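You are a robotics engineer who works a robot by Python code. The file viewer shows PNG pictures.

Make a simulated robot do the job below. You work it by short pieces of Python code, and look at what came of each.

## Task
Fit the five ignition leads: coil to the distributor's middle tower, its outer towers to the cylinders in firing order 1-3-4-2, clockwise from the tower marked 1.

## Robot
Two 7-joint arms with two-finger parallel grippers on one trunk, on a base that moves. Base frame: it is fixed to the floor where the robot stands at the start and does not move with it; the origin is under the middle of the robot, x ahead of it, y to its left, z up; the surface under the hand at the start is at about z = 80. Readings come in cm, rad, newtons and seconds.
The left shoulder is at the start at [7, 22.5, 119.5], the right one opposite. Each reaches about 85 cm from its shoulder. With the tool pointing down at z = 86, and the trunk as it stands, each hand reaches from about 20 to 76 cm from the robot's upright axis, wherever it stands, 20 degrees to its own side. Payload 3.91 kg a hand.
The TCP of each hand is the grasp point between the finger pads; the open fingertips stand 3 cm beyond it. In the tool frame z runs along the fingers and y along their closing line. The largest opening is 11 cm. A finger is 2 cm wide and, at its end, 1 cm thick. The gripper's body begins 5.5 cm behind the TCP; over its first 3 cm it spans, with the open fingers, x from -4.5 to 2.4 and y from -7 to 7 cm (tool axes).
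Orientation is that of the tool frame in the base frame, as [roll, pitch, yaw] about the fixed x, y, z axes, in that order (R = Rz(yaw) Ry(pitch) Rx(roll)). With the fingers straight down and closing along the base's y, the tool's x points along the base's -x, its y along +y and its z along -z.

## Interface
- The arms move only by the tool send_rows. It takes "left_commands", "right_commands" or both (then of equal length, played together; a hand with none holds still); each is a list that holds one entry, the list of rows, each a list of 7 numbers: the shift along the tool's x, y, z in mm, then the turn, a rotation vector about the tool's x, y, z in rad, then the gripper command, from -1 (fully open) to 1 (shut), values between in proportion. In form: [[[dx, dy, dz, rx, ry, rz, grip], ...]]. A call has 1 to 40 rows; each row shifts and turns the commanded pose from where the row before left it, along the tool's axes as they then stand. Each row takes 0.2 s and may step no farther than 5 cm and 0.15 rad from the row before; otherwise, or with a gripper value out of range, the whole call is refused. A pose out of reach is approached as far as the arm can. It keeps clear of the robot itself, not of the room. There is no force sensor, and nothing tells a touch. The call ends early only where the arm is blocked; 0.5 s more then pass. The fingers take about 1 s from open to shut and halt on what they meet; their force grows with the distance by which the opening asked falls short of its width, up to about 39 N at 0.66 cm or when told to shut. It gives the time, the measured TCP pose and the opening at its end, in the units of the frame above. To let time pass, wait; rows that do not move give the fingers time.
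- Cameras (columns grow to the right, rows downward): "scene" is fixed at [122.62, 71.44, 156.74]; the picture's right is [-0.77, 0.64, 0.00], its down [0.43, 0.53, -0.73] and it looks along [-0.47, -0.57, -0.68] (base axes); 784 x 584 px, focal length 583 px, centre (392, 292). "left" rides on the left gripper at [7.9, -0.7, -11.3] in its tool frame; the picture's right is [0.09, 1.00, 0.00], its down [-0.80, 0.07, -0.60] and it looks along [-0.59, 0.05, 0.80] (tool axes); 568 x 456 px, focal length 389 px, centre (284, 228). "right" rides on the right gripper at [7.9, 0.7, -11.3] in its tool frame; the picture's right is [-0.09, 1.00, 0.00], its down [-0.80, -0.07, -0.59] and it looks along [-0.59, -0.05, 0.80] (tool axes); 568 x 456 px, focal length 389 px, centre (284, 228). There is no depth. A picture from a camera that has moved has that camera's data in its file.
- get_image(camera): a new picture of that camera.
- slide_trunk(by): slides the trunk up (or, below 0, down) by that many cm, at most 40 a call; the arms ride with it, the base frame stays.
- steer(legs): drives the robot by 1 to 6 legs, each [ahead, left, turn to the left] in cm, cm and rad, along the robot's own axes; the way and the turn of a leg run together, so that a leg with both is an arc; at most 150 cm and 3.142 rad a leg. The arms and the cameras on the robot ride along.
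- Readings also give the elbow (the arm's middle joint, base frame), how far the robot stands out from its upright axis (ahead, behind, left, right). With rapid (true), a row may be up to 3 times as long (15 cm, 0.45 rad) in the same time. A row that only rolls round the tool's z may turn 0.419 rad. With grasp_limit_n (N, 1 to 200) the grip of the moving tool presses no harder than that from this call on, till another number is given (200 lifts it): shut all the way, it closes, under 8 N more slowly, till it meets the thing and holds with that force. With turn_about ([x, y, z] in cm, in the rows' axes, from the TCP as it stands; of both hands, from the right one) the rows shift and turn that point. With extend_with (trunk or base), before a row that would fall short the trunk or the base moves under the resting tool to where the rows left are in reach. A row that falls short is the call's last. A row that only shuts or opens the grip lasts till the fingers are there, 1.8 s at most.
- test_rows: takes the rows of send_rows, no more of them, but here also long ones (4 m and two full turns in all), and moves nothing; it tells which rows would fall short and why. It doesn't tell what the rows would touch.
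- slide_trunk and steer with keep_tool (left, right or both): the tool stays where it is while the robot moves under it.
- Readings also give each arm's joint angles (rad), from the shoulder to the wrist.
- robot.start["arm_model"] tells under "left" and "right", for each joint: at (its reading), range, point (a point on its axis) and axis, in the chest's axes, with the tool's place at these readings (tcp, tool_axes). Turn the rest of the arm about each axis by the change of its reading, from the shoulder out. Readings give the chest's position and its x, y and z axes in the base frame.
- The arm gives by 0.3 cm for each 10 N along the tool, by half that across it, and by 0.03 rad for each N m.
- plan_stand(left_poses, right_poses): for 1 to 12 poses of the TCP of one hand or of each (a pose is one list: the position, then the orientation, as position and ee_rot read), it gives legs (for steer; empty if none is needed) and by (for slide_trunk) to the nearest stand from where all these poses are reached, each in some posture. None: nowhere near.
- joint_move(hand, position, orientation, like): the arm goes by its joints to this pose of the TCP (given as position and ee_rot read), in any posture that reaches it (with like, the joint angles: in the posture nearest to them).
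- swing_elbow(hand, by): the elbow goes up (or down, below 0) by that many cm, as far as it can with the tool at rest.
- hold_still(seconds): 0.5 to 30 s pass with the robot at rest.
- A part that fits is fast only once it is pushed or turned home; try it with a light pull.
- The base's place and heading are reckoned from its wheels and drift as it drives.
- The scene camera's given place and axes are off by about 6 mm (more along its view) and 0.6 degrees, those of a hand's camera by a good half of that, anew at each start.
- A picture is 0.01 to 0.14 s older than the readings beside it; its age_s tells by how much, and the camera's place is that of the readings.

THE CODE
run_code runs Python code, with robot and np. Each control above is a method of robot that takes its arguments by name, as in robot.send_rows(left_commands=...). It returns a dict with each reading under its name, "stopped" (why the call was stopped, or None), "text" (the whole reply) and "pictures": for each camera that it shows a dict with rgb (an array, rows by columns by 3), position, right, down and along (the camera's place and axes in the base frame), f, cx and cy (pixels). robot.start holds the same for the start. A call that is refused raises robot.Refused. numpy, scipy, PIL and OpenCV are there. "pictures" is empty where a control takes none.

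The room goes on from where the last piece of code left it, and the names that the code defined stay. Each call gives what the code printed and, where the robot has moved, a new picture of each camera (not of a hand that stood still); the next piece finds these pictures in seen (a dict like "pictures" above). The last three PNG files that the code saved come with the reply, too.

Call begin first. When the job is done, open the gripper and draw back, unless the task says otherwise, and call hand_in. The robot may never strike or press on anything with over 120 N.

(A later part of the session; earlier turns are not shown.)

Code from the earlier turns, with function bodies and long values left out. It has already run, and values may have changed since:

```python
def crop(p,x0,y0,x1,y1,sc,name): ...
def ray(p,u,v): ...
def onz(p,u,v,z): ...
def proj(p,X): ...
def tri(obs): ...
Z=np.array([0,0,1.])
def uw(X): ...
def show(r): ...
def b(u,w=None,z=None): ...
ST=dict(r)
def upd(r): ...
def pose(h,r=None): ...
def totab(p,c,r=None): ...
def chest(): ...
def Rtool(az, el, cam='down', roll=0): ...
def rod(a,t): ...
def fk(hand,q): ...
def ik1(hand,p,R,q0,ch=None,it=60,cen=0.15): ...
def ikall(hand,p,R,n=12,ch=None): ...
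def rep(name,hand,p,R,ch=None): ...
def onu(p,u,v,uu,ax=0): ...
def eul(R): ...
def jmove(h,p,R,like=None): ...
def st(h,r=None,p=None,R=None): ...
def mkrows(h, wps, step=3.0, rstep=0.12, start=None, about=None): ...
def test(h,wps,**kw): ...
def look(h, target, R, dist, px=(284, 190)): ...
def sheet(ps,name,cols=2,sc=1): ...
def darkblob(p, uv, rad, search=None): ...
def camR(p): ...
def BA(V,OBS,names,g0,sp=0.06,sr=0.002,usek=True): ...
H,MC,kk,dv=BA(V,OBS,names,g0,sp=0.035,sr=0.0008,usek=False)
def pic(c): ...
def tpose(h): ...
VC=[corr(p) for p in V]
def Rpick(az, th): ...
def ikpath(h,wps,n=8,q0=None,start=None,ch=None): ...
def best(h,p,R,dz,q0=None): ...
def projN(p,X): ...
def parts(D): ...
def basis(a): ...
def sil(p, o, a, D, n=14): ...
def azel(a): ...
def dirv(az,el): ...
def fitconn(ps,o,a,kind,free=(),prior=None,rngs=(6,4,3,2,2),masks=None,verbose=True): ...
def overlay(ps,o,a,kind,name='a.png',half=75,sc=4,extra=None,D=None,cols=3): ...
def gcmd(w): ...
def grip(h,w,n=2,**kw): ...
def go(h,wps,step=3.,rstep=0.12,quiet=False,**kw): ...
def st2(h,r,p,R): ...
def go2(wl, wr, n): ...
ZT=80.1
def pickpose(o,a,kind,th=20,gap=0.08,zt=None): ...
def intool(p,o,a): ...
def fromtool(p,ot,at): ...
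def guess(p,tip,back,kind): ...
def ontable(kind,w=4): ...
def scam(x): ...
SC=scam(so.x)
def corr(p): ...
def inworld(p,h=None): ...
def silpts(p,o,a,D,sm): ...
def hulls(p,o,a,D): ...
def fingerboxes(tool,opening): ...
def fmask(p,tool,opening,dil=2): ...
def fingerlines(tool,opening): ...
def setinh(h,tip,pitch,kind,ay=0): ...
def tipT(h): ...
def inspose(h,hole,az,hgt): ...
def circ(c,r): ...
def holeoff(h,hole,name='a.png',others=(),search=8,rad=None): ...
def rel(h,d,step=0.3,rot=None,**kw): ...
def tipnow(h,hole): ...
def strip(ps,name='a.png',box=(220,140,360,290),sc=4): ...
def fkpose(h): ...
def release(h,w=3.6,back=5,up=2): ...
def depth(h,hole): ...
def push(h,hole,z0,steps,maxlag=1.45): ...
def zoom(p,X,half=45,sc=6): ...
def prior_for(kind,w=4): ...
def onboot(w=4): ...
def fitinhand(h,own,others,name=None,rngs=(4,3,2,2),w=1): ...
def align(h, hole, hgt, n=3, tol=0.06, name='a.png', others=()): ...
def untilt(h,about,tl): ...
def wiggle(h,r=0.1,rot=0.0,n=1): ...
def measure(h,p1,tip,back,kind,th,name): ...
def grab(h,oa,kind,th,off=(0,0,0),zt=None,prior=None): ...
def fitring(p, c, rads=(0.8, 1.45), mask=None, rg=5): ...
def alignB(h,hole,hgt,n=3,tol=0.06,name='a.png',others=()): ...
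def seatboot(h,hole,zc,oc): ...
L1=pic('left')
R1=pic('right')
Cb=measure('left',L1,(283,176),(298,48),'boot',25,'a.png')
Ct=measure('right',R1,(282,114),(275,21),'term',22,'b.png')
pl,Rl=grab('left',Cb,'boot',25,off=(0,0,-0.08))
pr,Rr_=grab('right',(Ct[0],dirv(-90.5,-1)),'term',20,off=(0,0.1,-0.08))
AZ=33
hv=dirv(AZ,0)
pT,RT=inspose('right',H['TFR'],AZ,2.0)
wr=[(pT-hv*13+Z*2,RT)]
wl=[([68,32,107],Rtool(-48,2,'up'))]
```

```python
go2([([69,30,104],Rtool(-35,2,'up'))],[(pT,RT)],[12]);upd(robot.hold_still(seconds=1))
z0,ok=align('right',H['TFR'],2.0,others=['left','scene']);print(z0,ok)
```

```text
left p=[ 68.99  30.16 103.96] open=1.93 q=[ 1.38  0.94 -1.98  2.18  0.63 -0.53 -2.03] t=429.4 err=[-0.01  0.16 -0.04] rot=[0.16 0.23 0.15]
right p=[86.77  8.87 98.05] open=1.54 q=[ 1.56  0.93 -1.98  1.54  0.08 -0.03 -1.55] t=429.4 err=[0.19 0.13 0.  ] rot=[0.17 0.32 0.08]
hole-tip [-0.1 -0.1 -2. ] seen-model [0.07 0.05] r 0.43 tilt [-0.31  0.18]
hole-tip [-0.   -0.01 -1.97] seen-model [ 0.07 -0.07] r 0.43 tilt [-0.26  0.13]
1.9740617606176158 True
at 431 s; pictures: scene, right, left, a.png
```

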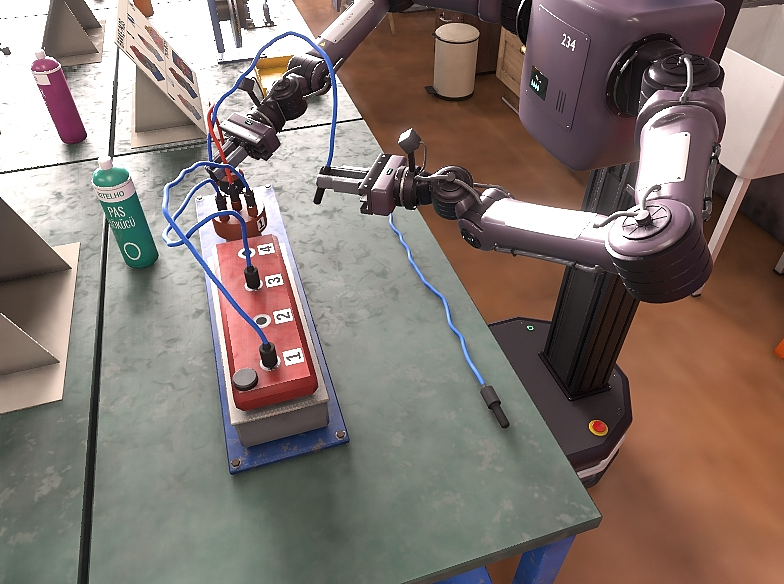

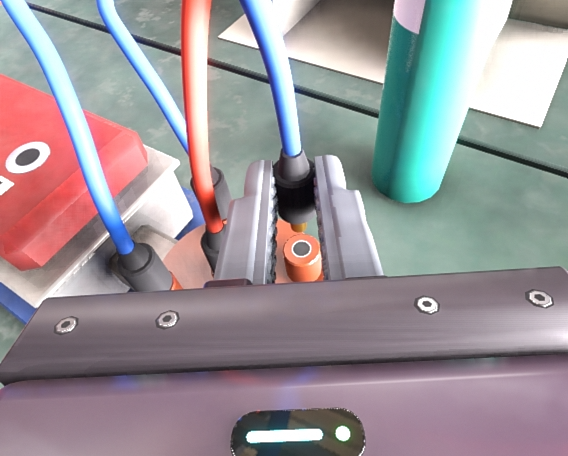

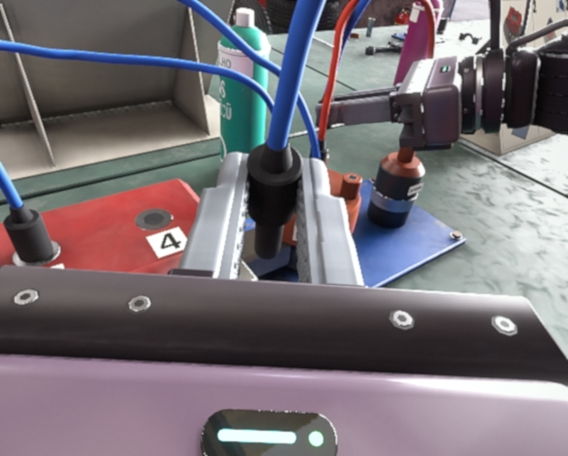

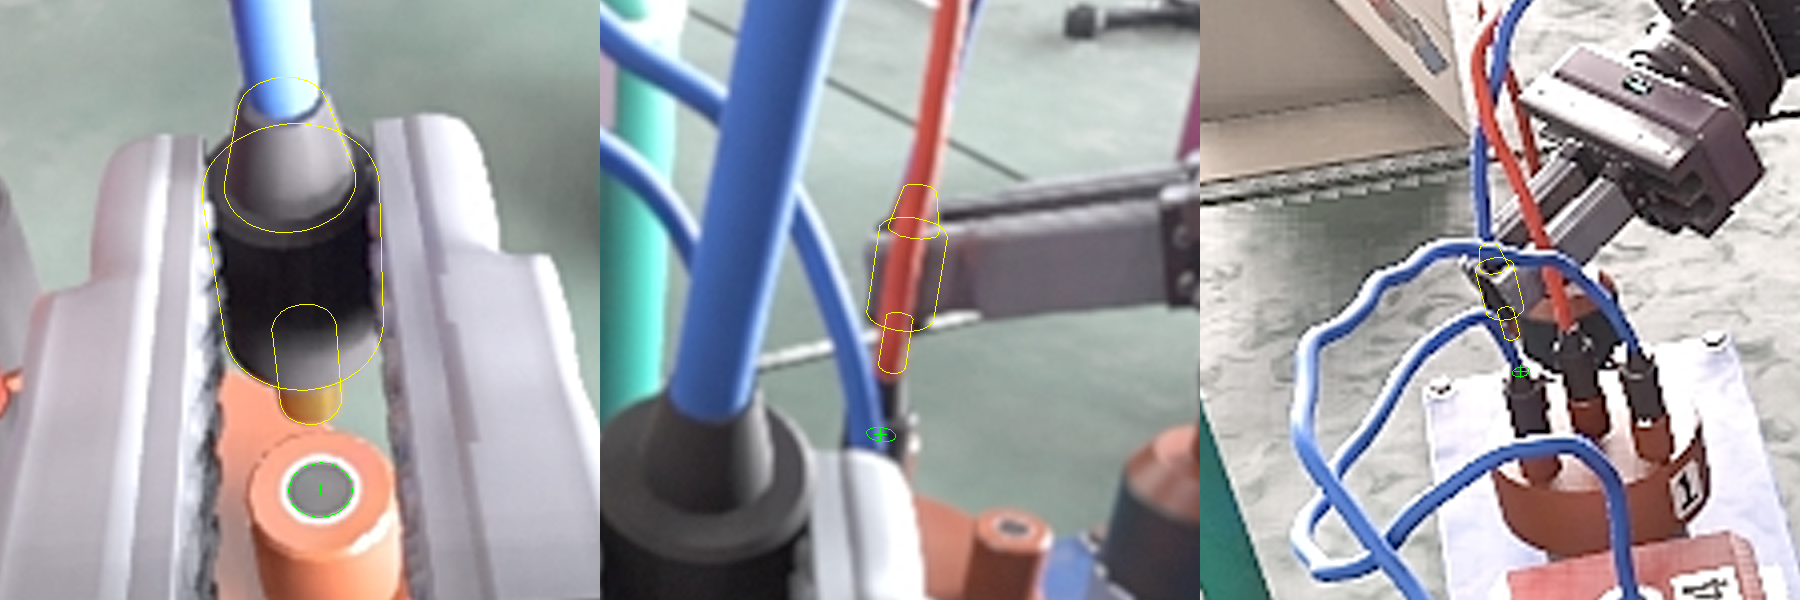

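```python
ps,zc=push('right',H['TFR'],z0,[0.3,-0.6,-1.5,-2.1,-2.5]);strip(ps[-4:],'b.png',sc=3)
```

```text
cmd 0.30 tip [0.01 0.   0.25] lag -0.05 tilt [-0.33  0.18] 1.54 
cmd -0.60 tip [-0.1  -0.05 -0.39] lag 0.21 tilt [0.19 0.17] 1.54 
cmd -1.50 tip [ 0.04 -0.02 -0.86] lag 0.64 tilt [0.29 0.37] 1.54 
cmd -2.10 tip [-0.02 -0.   -1.37] lag 0.73 tilt [0.43 0.38] 1.54 
cmd -2.50 tip [ 0.   -0.04 -1.36] lag 1.14 tilt [0.69 0.55] 1.54
at 438 s; pictures: scene, right, b.png
```

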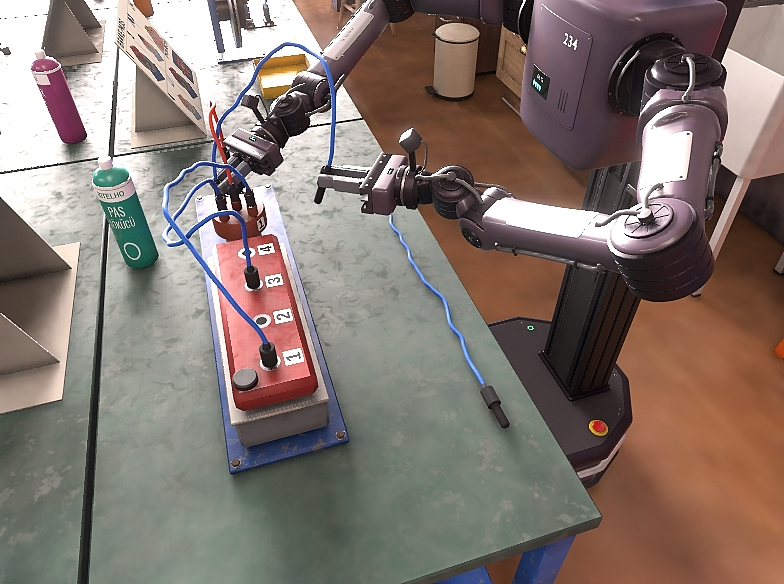

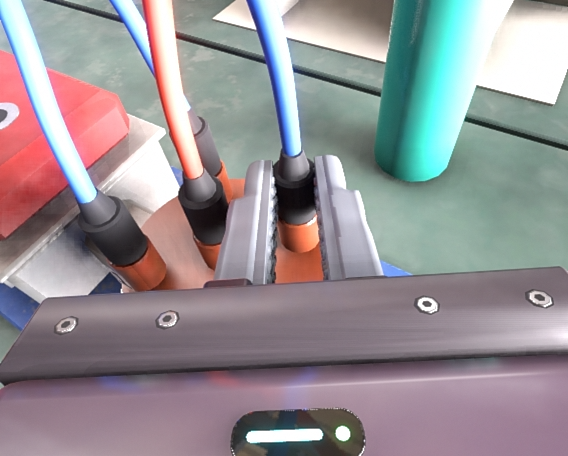

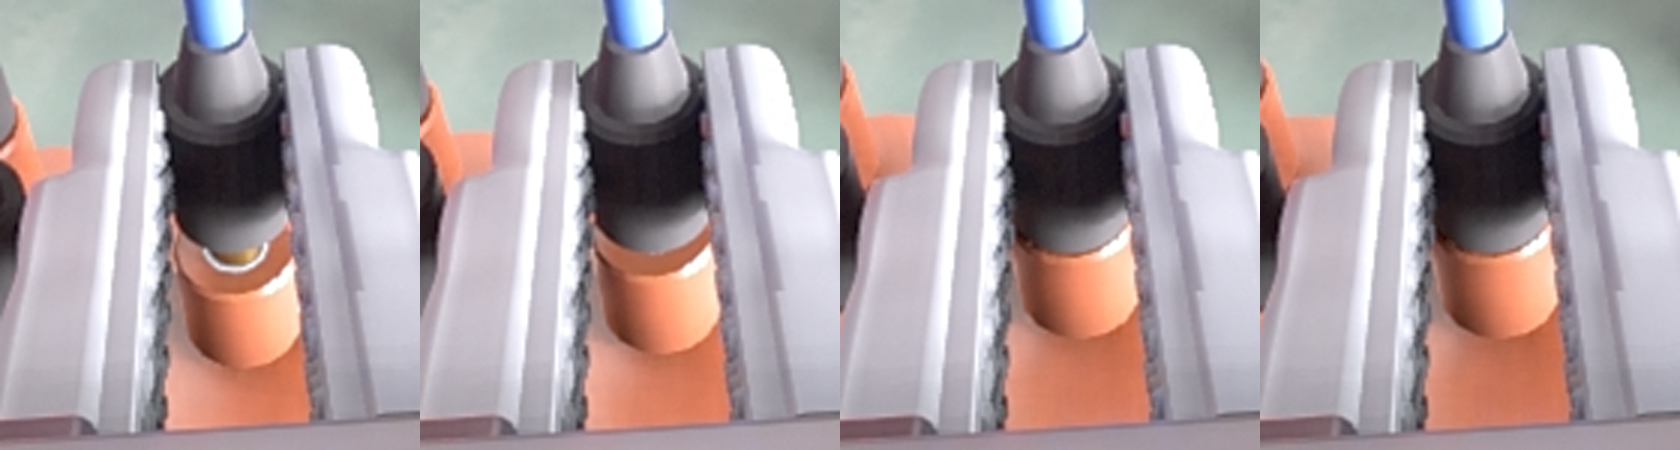

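```python
ps,zc=push('right',H['TFR'],zc,[-1.4,-0.9,-1.45])
grip('right',2.8);p,R=tpose('right')
go('right',[(p-hv*4+Z*1.5,R),(p-hv*12+Z*3,R),([73,13,101],Rtool(48,0,'up'))],step=1.2)
grip('right',6)
print('bottle',onz(SC,141,258,ZT),onz(VC[1],318,52,ZT))
AZ=-12;hv=dirv(AZ,0);pT,RT=inspose('left',H['C4'],AZ,2.0)
wl=[(pT-hv*7+Z*1,RT)];ikpath('left',wl+[(pT,RT),(pT-Z*6,RT)]);go('left',wl,step=1,rstep=0.06);upd(robot.hold_still(seconds=2));
```

```text
cmd -1.40 tip [-0.04 -0.02 -1.35] lag 0.05 tilt [-0.02  0.1 ] 1.54 
cmd -0.90 tip [-0.11 -0.04 -1.32] lag -0.42 tilt [-0.62 -0.15] 1.54 
cmd -1.45 tip [-0.08  0.03 -1.34] lag 0.11 tilt [-0.24  0.02] 1.54 
right p=[86.57  8.9  94.53] open=2.84 q=[ 1.48  0.9  -1.98  1.49  0.15 -0.02 -1.58] t=442.0
right p=[ 73.01  12.83 100.96] open=2.84 q=[ 1.43  1.17 -2.05  1.9   0.53  0.16 -1.82] t=446.7 err=[ 0.01 -0.17 -0.04] rot=[ 0.16 -0.09 -0.11]
right p=[ 73.01  12.91 101.04] open=6.04 q=[ 1.43  1.17 -2.05  1.9   0.53  0.16 -1.81] t=447.8
bottle [106.66   8.85  80.1 ] [105.85   9.17  80.1 ]
   [ 76.93  31.57 101.91] [ 1.14  0.71 -1.34  1.95 -0.31 -1.03 -1.54] err 0.0 mar 0.36 elbow [ 45.31  67.81 109.98]
   [ 83.77  30.11 100.91] [ 1.2   0.57 -1.38  1.66 -0.27 -0.9  -1.58] err 0.0 mar 0.6 elbow [ 48.01  64.2  110.4 ]
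   [83.77 30.11 94.91] [ 1.15  0.55 -1.51  1.59 -0.05 -0.85 -1.67] err 0.0 mar 0.86 elbow [ 47.72  63.64 108.87]
left p=[ 77.04  31.52 101.93] open=1.93 q=[ 1.35  0.73 -1.55  1.97 -0.38 -1.01 -1.31] t=450.1 err=[ 0.11 -0.05  0.03] rot=[-0.34 -0.22 -0.04]
at 452 s; pictures: scene, right, left
```

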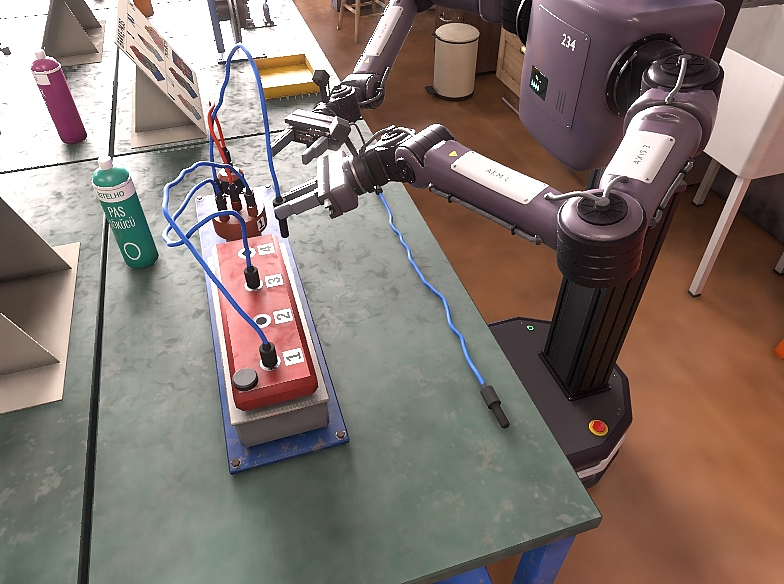

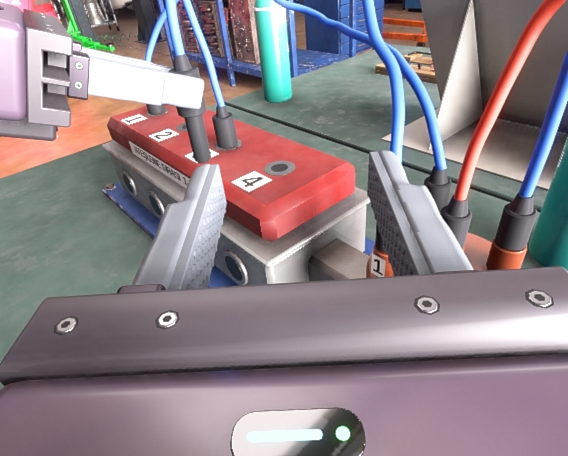

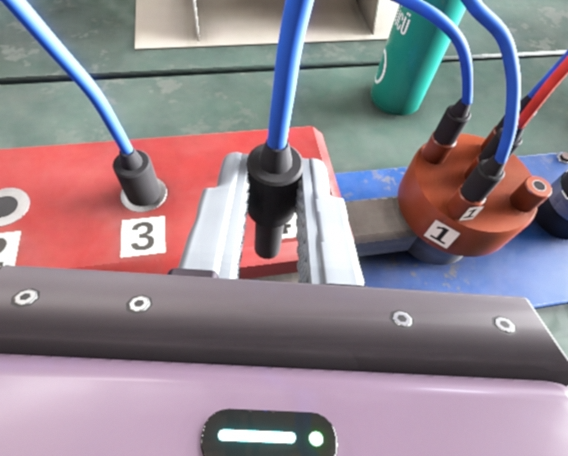

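```python
go('left',[(pT-hv*3,RT),(pT,RT)],step=0.6);upd(robot.hold_still(seconds=2))
z0,ok=alignB('left',H['C4'],2.0,others=['right','scene']);print(z0,ok)
```

```text
left p=[ 83.6   30.16 101.03] open=1.93 q=[ 1.37  0.59 -1.57  1.7  -0.32 -0.89 -1.38] t=455.7 err=[-0.17  0.05  0.12] rot=[ 0.18 -0.41 -0.18]
hole-tip [ 0.06 -0.08 -2.05] seen-model [-0.08 -0.03] r [0.79 1.51] 41 tilt [0.39 0.19]
hole-tip [-0.05  0.03 -2.08] seen-model [-0.08 -0.06] r [0.78 1.52] 33 tilt [0.25 0.24]
2.0795672606323876 True
at 458 s; pictures: scene, left, a.png
```

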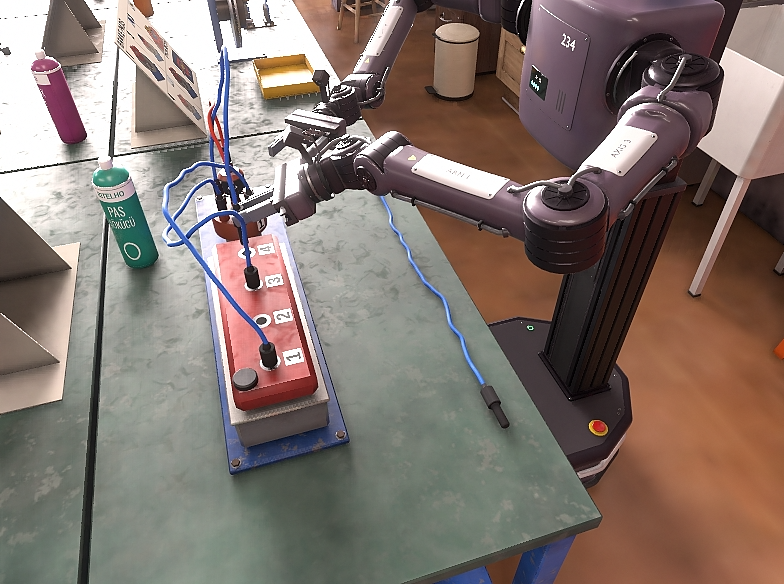

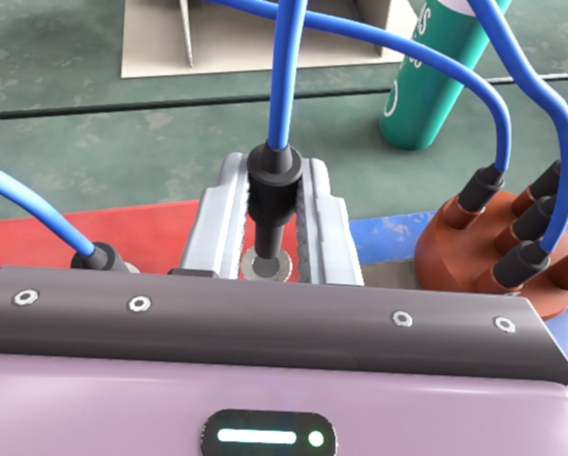

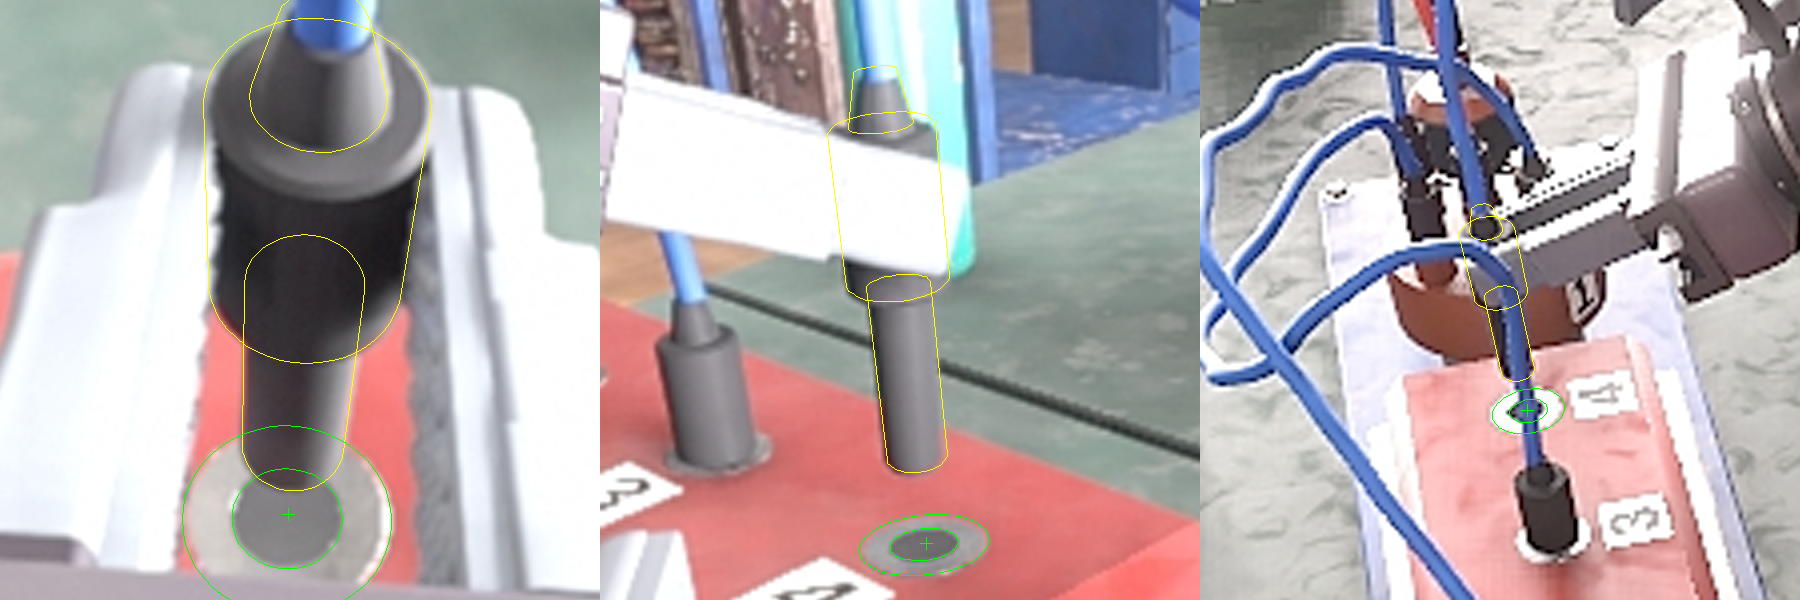

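```python
zc,tl0=seatboot('left',H['C4'],z0,'right')
```

```text
cmd -0.60 tip [-0.08 -0.03 -0.55] lag 0.05 tilt [0.17 0.08] 1.93 
cmd -1.80 tip [-0.01 -0.06 -1.53] lag 0.27 tilt [ 0.32 -0.23] 1.93 
cmd -2.80 tip [ 0.02 -0.04 -2.16] lag 0.64 tilt [ 0.57 -0.46] 1.93 
cmd -3.30 tip [-0.03  0.02 -2.43] lag 0.87 tilt [ 0.87 -0.23] 1.93 
   after wiggle [-0.04 -0.07 -2.57] [ 0.54 -0.11] lag 0.73
cmd -3.80 tip [-0.01  0.02 -2.85] lag 0.95 tilt [ 0.67 -0.17] 1.93 
   after wiggle [-0.04 -0.   -3.1 ] [ 0.63 -0.09] lag 0.7
cmd -4.30 tip [-0.08  0.01 -3.35] lag 0.95 tilt [ 0.73 -0.28] 1.93 
   after wiggle [-0.01 -0.03 -3.55] [ 0.52 -0.14] lag 0.75
cmd -4.80 tip [-0.03 -0.05 -3.86] lag 0.94 tilt [ 0.63 -0.22] 1.93 
   after wiggle [ 0.01  0.05 -4.  ] [ 0.59 -0.19] lag 0.8
cmd -5.30 tip [ 0.03 -0.03 -3.98] lag 1.32 tilt [ 0.79 -0.28] 1.93 
   after wiggle [ 0.04 -0.04 -3.98] [ 0.77 -0.34] lag 1.32
cmd -5.45 tip [ 0.03 -0.04 -3.98] lag 1.47 tilt [ 0.77 -0.34] 1.93 
   after wiggle [ 0.04 -0.04 -3.99] [ 0.8  -0.36] lag 1.46
at 482 s; pictures: scene, right, left, a.png
```

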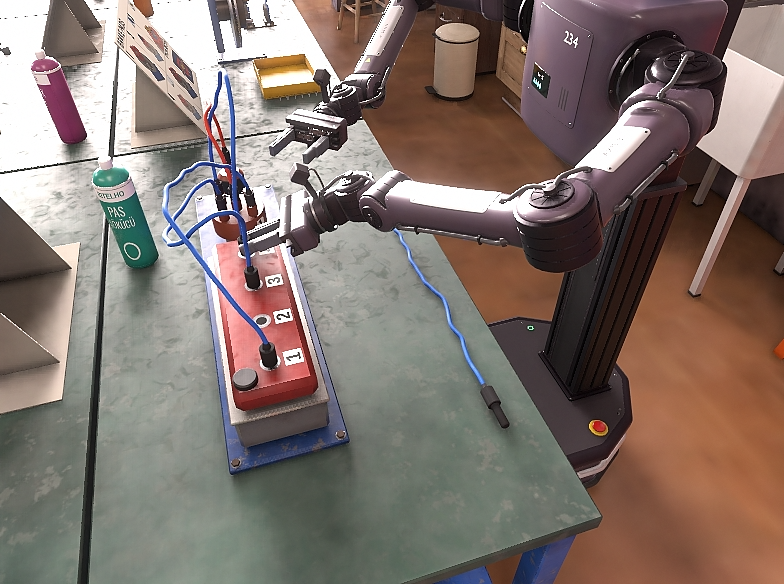

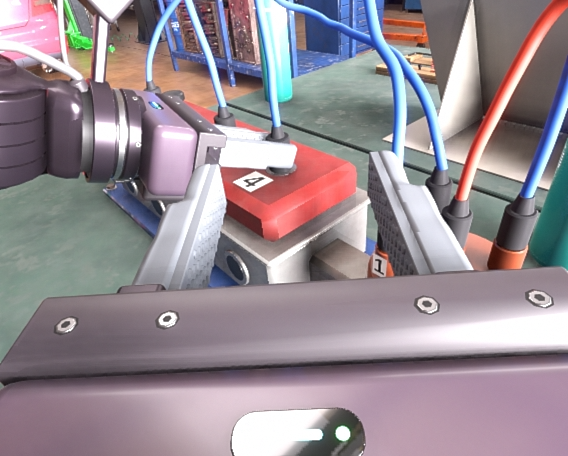

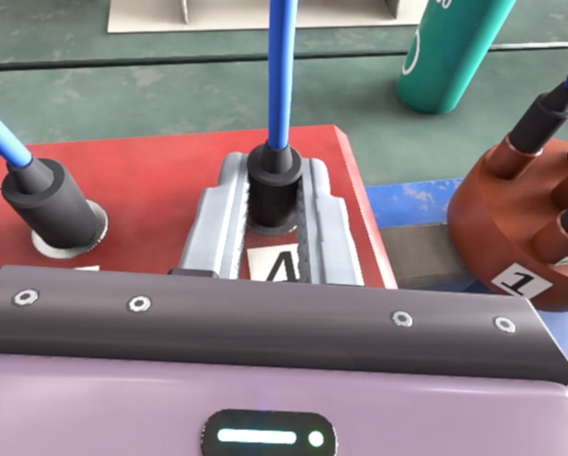

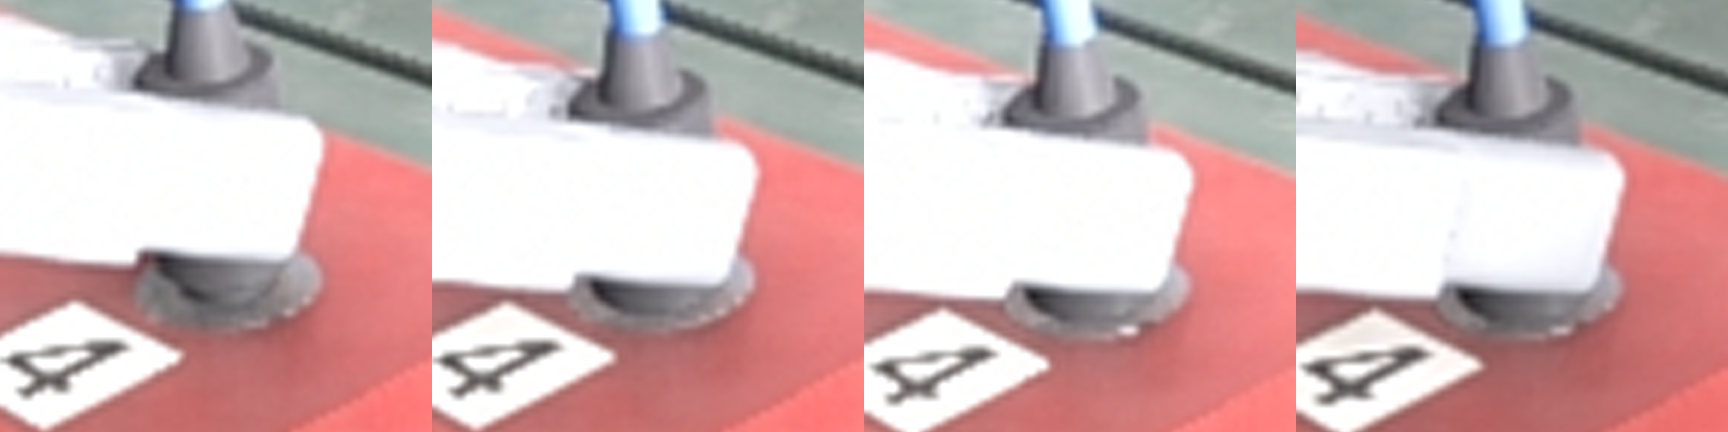

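```python
untilt('left',H['C4']+Z*0.5,-tl0)
ps,zc=push('left',H['C4'],zc,[-4.0,-3.45,-4.05])
release('left',w=4.2)
sheet([zoom(pic('right'),H['C4']+Z*1.5,half=45,sc=8)],'a.png',cols=1)
wl=[([68,45,104],Rtool(-35,30,'up')),([60,58,102],Rtool(-70,60,'up')),([55,65,92],Rpick(90,0))]
ikpath('left',wl);go('left',wl)
wr=[([62,5,102],Rtool(65,50,'up')),([54.5,0,92],Rpick(-90,0))]
ikpath('right',wr);go('right',wr)
grip('left',4.5);grip('right',4.2)
L1=pic('left');R1=pic('right')
```

```text
cmd -4.00 tip [ 0.01  0.04 -3.96] lag 0.04 tilt [ 0.41 -0.2 ] 1.93 
cmd -3.45 tip [ 0.04 -0.   -3.87] lag -0.42 tilt [-0.02 -0.02] 1.93 
cmd -4.05 tip [ 0.06  0.05 -3.88] lag 0.17 tilt [ 0.2  -0.05] 1.93 
left p=[83.69 30.39 95.04] open=4.2 q=[ 1.35  0.56 -1.75  1.62 -0.08 -0.85 -1.44] t=487.3
left p=[ 76.53  31.72 100.03] open=4.2 q=[ 1.36  0.74 -1.64  1.97 -0.24 -1.01 -1.38] t=489.3 err=[ 0.04 -0.05 -0.13] rot=[ 0.06 -0.06 -0.09]
   [ 68.  45. 104.] [ 1.22  1.43 -1.3   2.26 -0.49 -0.23 -1.54] err 0.0 mar 0.26 elbow [ 29.53  78.99 118.17]
   [ 60.  58. 102.] [ 1.39  1.47 -1.18  1.96 -1.35  0.4  -2.22] err 0.0 mar 0.11 elbow [ 28.29  79.26 119.69]
   [55. 65. 92.] [ 1.81  1.41 -1.88  2.   -1.46  0.01 -2.56] err 1.91 mar 0.01 elbow [ 30.14  78.88 120.81]
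left p=[54.74 64.99 92.2 ] open=4.2 q=[ 1.9   1.42 -1.99  2.02 -1.46  0.   -2.54] t=494.1 err=[-0.26 -0.01  0.2 ] rot=[0.1  0.07 0.32]
   [ 62.   5. 102.] [ 1.45  1.43 -1.37  2.09 -1.01  0.32 -1.93] err 0.0 mar 0.42 elbow [ 29.55 -24.61 120.18]
   [54.5  0.  92. ] [ 1.79  1.16 -1.9   2.14 -1.42  0.   -2.18] err 0.0 mar 0.05 elbow [ 36.77 -21.98 122.85]
right p=[54.52 -0.28 92.04] open=6.04 q=[ 1.96  1.15 -2.08  2.17 -1.36  0.04 -2.15] t=498.3 err=[ 0.02 -0.28  0.04] rot=[-0.26 -0.11 -0.05]
left p=[54.75 64.86 92.33] open=4.5 q=[ 1.91  1.41 -1.99  2.02 -1.47  0.01 -2.54] t=499.1
right p=[54.43 -0.17 92.05] open=4.24 q=[ 1.95  1.15 -2.08  2.17 -1.36  0.04 -2.15] t=500.1
at 500 s; pictures: scene, right, left, a.png
```

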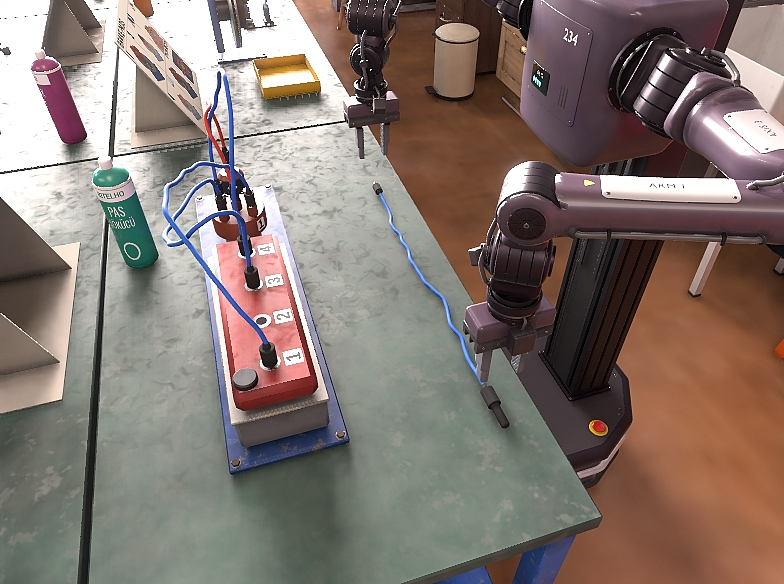

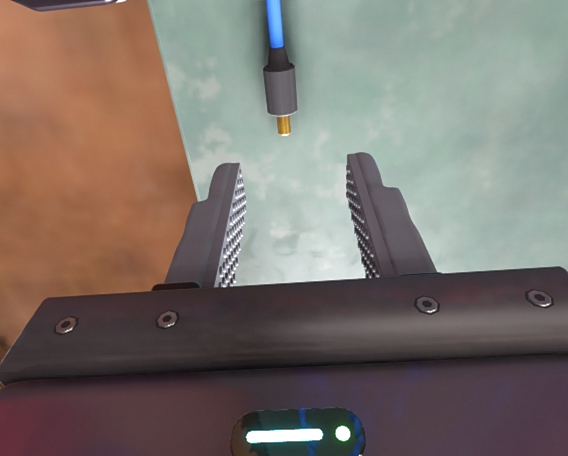

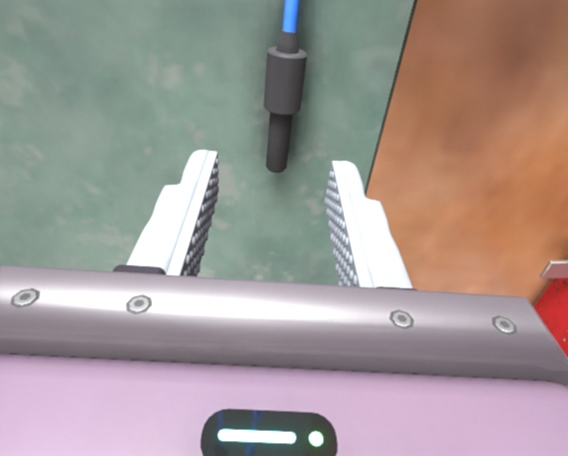

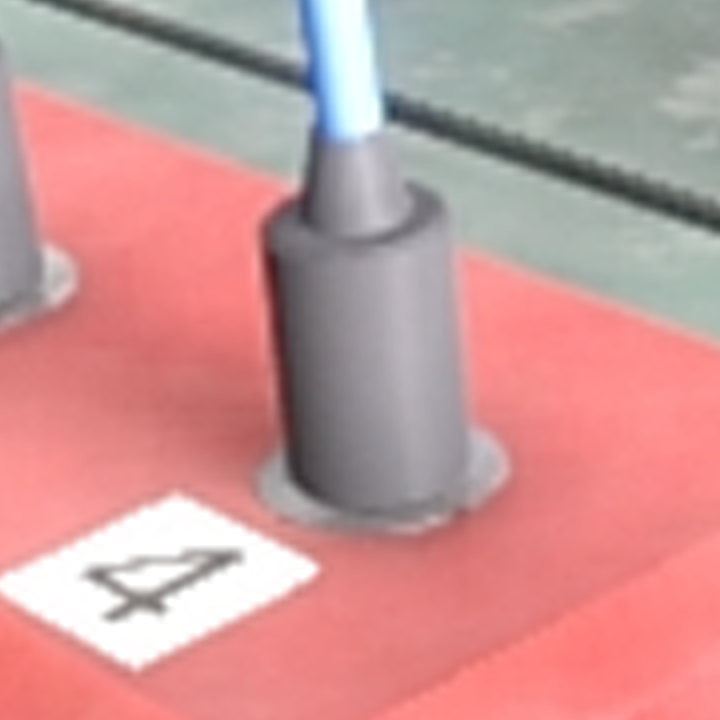

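```python
Db=measure('left',L1,(277,169),(289,33),'boot',25,'a.png')
Dt=measure('right',R1,(284,135),(277,48),'term',20,'b.png')
```

```text
o [54.41 64.77 81.18] a [ 0.    1.   -0.04] azel [89.78 -2.18] {} n [71] med 0.24
left p=[54.3  62.23 86.26] open=4.5 q=[ 1.78  0.99 -2.2   2.04 -1.47 -0.3  -2.09] t=501.7 err=[-0.1  -0.05 -0.07] rot=[ 0.4  -0.01  0.05]
o [54.31 64.62 81.17] a [ 0.    1.   -0.03] azel [89.78 -1.96] {} n [69] med 0.24
o [53.95 -0.01 80.98] a [-0.01 -1.   -0.03] azel [-90.43  -1.51] {} n [67] med 0.24
right p=[53.88  2.1  86.39] open=4.24 q=[ 1.87  0.69 -2.24  2.1  -1.36 -0.1  -1.79] t=503.3 err=[-0.08 -0.02  0.04] rot=[0.29 0.13 0.12]
o [53.95  0.04 80.98] a [-0.   -1.    0.01] azel [-90.12   0.29] {} n [61] med 0.23
at 503 s; pictures: scene, right, left, a.png, b.png
```

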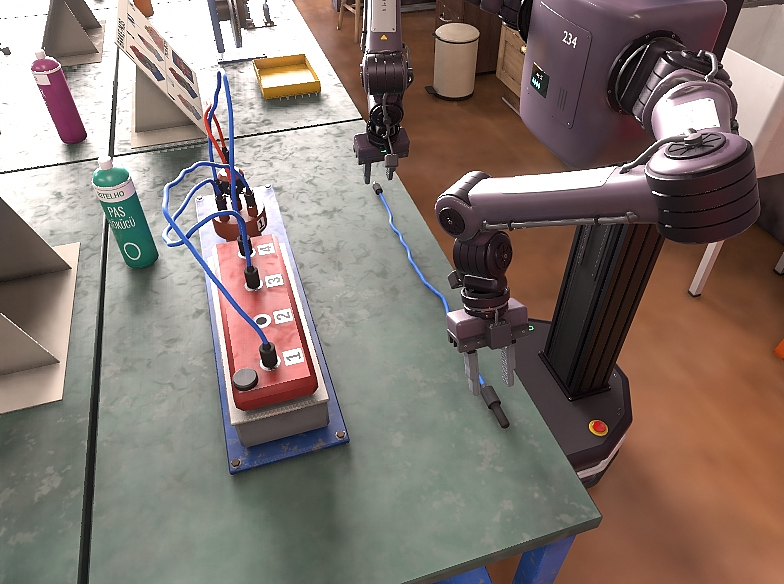

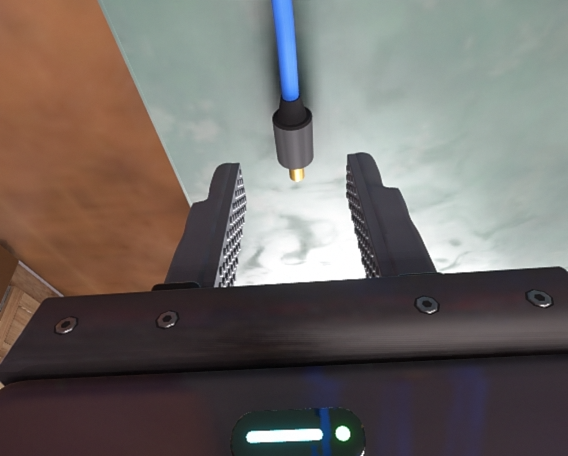

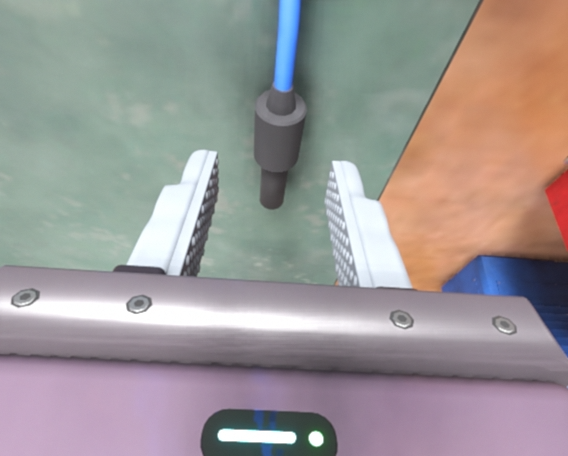

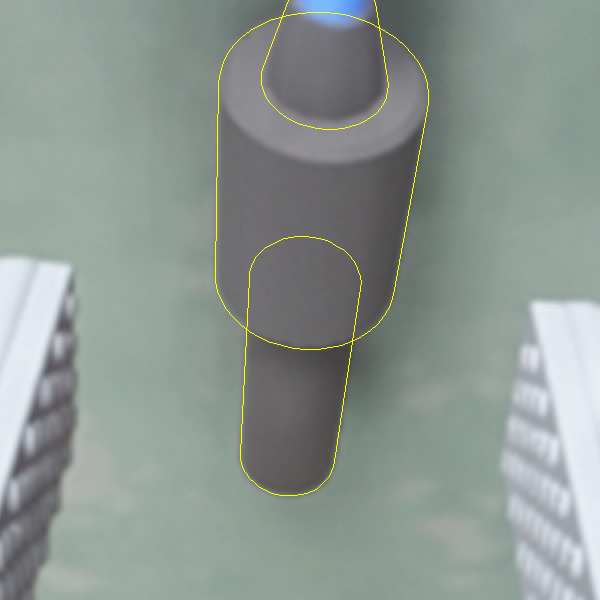

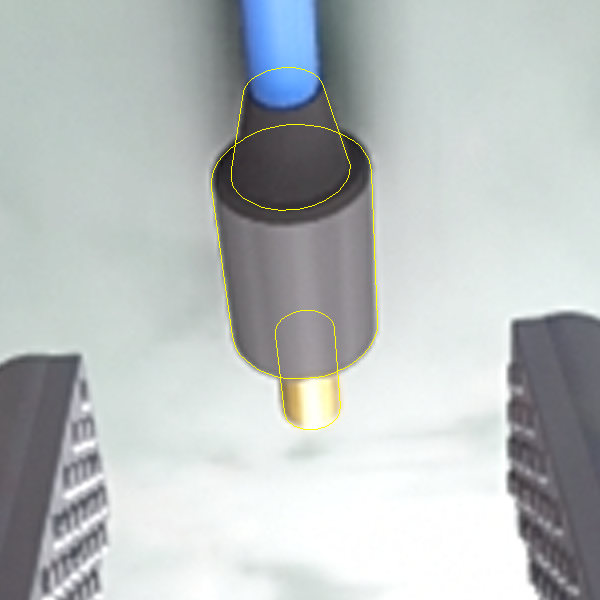

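```python
pl,Rl=grab('left',Db,'boot',25,off=(0,0,-0.08));pr,Rr_=grab('right',(Dt[0],dirv(-90.3,-1)),'term',20,off=(0,0.1,-0.08))
go2([(pl+Z*6+[4,-1,0],Rl)],[(pr+Z*6+[4,1,0],Rr_)],[8])
wl=[([63,56,98],Rtool(-85,86,'up')),([66,49,106],Rtool(-75,52,'up')),([67,43,110],Rtool(-60,22,'up')),([69,39,110],Rtool(-50,-3,'up'))]
wr=[([63,4,98],Rtool(85,85,'up')),([66,6,105],Rtool(70,50,'up')),([67,9,108],Rtool(55,20,'up')),([69,14,109],Rtool(50,-3,'up'))]
print(ST['left_opening'],ST['right_opening'])
if 1.7<ST['left_opening']<2.1 and 1.4<ST['right_opening']<1.7:
    go2(wl,wr,[8,10,10,9]);upd(robot.hold_still(seconds=2))
    L=pic('left');Rr=pic('right')
    il0=fitinhand('left',L,[]);ir0=fitinhand('right',Rr,[])
    il=fitinhand('left',L,[Rr],name='a.png');ir=fitinhand('right',Rr,[L],name='b.png')
```

```text
left p=[54.54 62.2  83.33] open=4.5 q=[ 1.81  0.93 -2.31  2.   -1.36 -0.3  -2.08] t=504.8 err=[0.21 0.01 0.08] rot=[ 0.2  -0.03  0.05]
o [54.53 64.68 81.16] a [ 0.    1.   -0.02] azel [89.76 -1.19] {} n [64] med 0.24
before close [-1.43  0.02  2.97] [-0.91 -0.    0.41] pitch 24.32341134886833
left p=[54.35 62.19 83.23] open=1.93 q=[ 1.81  0.94 -2.31  2.01 -1.36 -0.3  -2.09] t=505.9
right p=[54.01  2.38 83.46] open=4.24 q=[ 1.79  0.65 -2.26  2.04 -1.32 -0.16 -1.79] t=507.2 err=[0.05 0.11 0.2 ] rot=[ 0.08 -0.03  0.08]
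o [53.93  0.04 80.98] a [ 0.   -1.    0.04] azel [-89.95   2.15] {} n [53] med 0.24
before close [-1.42 -0.08  3.11] [-0.96  0.    0.29] pitch 16.768602344843696
right p=[54.12  2.55 83.32] open=1.53 q=[ 1.79  0.64 -2.26  2.04 -1.32 -0.16 -1.79] t=508.2
left p=[58.21 61.3  89.08] open=1.93 q=[ 1.96  0.87 -2.29  1.97 -1.44 -0.14 -2.1 ] t=510.2 err=[-0.12  0.11 -0.17] rot=[ 0.07 -0.21  0.07]
right p=[58.11  3.29 89.25] open=1.53 q=[ 1.97  0.58 -2.27  1.99 -1.34  0.04 -1.84] t=510.2 err=[ 0.15  0.01 -0.01] rot=[0.05 0.08 0.11]
1.93 1.53
left p=[ 69.15  38.7  109.95] open=1.93 q=[ 1.52  1.3  -1.96  2.15  0.4   0.08 -1.82] t=518.2 err=[ 0.15 -0.3  -0.05] rot=[ 0.19  0.35 -0.1 ]
right p=[ 68.92  13.97 108.84] open=1.52 q=[ 1.57  1.32 -2.06  2.13  0.45  0.13 -1.83] t=518.2 err=[-0.08 -0.03 -0.16] rot=[-0.24 -0.24 -0.19]
left in tool [-1.46 -0.06  2.93] [-0.92  0.    0.4 ] pitch 23.4 tip [-5.13 -0.06  4.52] was [-5.07 -0.09  4.61]
right in tool [-1.47  0.06  3.07] [-0.95 -0.    0.32] pitch 18.5 tip [-2.85  0.06  3.53] was [-2.81  0.04  3.52]
left in tool [-1.46 -0.07  3.08] [-0.93  0.    0.38] pitch 22.2 tip [-5.16 -0.07  4.59] was [-5.07 -0.09  4.61]
right in tool [-1.58  0.03  3.18] [-0.95  0.02  0.32] pitch 18.8 tip [-2.96  0.06  3.65] was [-2.81  0.04  3.52]
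at 520 s; pictures: scene, right, left, a.png, b.png
```

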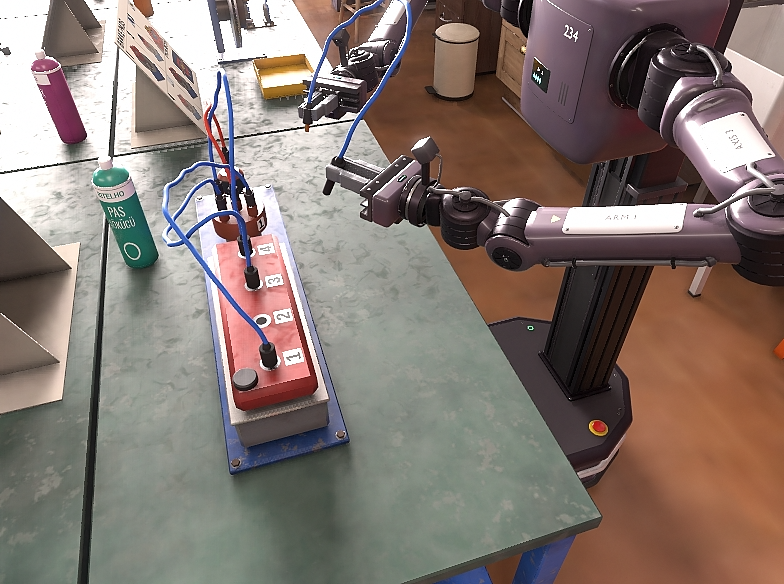

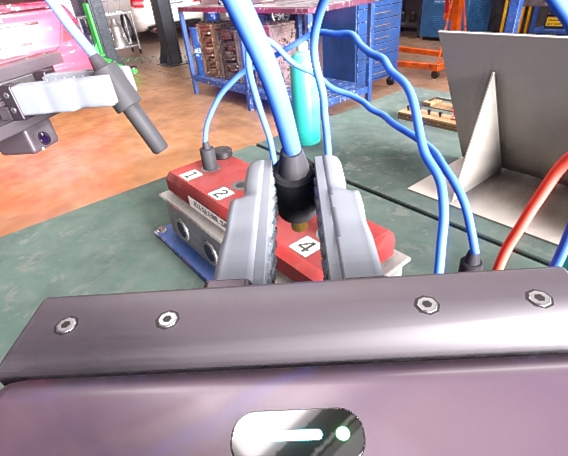

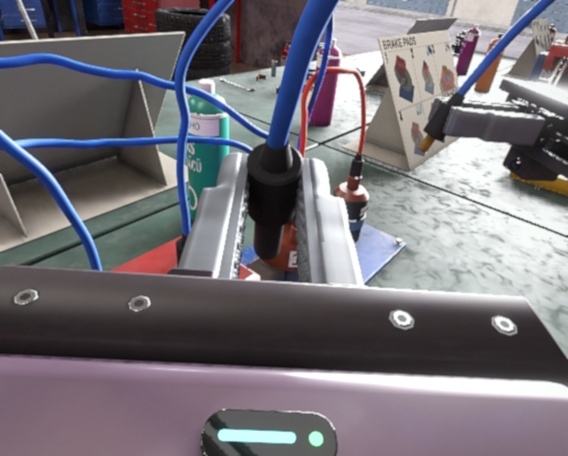

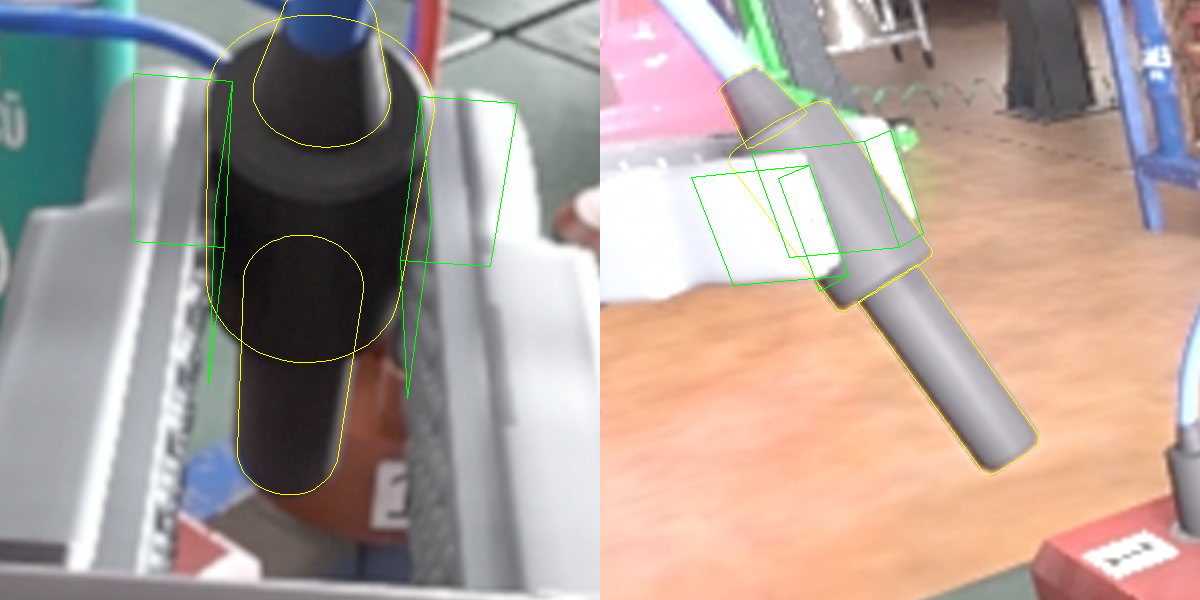

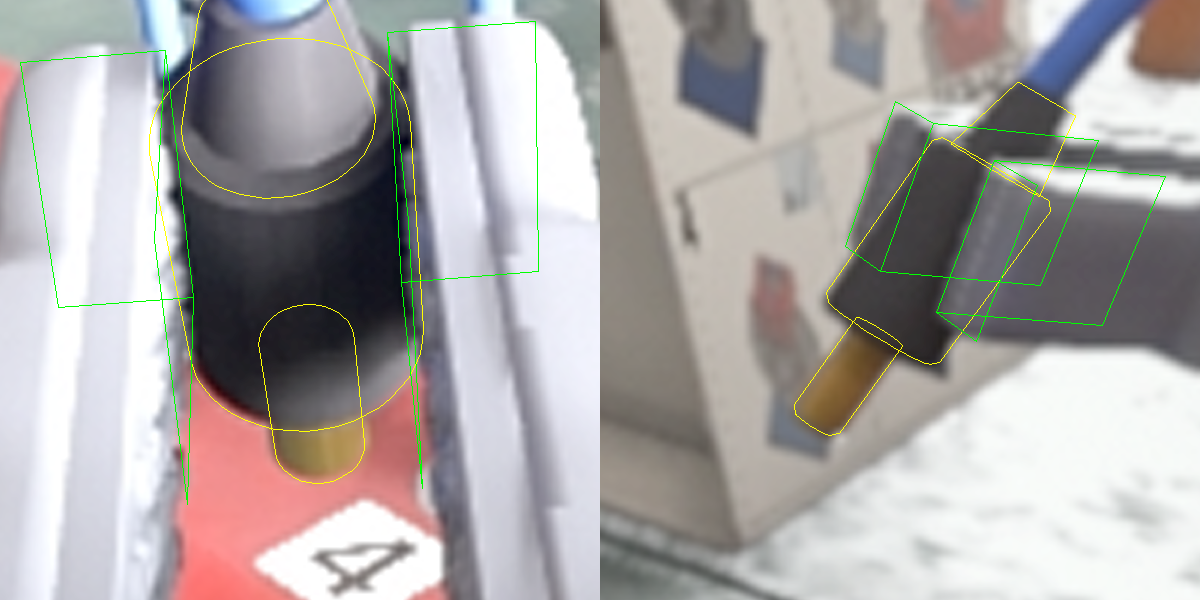

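```python
setinh('right',[-2.86,0.035,3.57],19.0,'term');setinh('left',[-5.22,-0.06,4.66],22.8,'boot',ay=0.006)
AZ=14;hv=dirv(AZ,0);pT,RT=inspose('right',H['TNR'],AZ,2.0)
wr=[(pT-hv*6+Z*2,RT)];wl=[([70,38,104],Rtool(-40,5,'up'))]
ikpath('right',wr+[(pT,RT),(pT-Z*3.5,RT)])
go2(wl,wr,[14])
go('right',[(pT-hv*2,RT),(pT,RT)],step=0.7);upd(robot.hold_still(seconds=1))
z0,ok=align('right',H['TNR'],2.0,others=['left','scene']);print(z0,ok)
```

```text
[ 74.95   8.01 100.15] [ 1.05  1.2  -1.46  2.08  0.08 -0.64 -1.76] err 0.0 mar 0.38 elbow [ 34.35 -22.63 114.74]
   [80.78  9.47 98.15] [ 0.98  1.01 -1.35  1.84  0.04 -0.59 -1.8 ] err 0.0 mar 0.46 elbow [ 38.17 -19.7  111.45]
   [80.78  9.47 94.65] [ 0.92  0.97 -1.37  1.78  0.14 -0.55 -1.87] err 0.0 mar 0.68 elbow [ 38.22 -19.02 109.93]
left p=[ 69.86  38.03 104.07] open=1.93 q=[ 1.42  1.23 -1.96  2.16  0.4  -0.19 -1.89] t=524.4 err=[-0.14  0.03  0.07] rot=[-0.16  0.08 -0.34]
right p=[ 74.79   7.98 100.08] open=1.52 q=[ 1.54  1.2  -2.    2.11  0.16 -0.66 -1.62] t=524.4 err=[-0.16 -0.04 -0.07] rot=[ 0.15  0.04 -0.  ]
right p=[80.84  9.55 98.17] open=1.52 q=[ 1.51  1.02 -1.94  1.89  0.1  -0.62 -1.53] t=527.1 err=[0.07 0.09 0.02] rot=[ 0.16  0.03 -0.04]
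hole-tip [-0.05 -0.14 -2.01] seen-model [ 0.15 -0.03] r 0.41 tilt [-0.05  0.07]
hole-tip [ 0.    0.02 -2.06] seen-model [-0.06  0.06] r 0.42 tilt [-0.04  0.11]
2.062937044451479 True
at 529 s; pictures: scene, right, left, a.png
```

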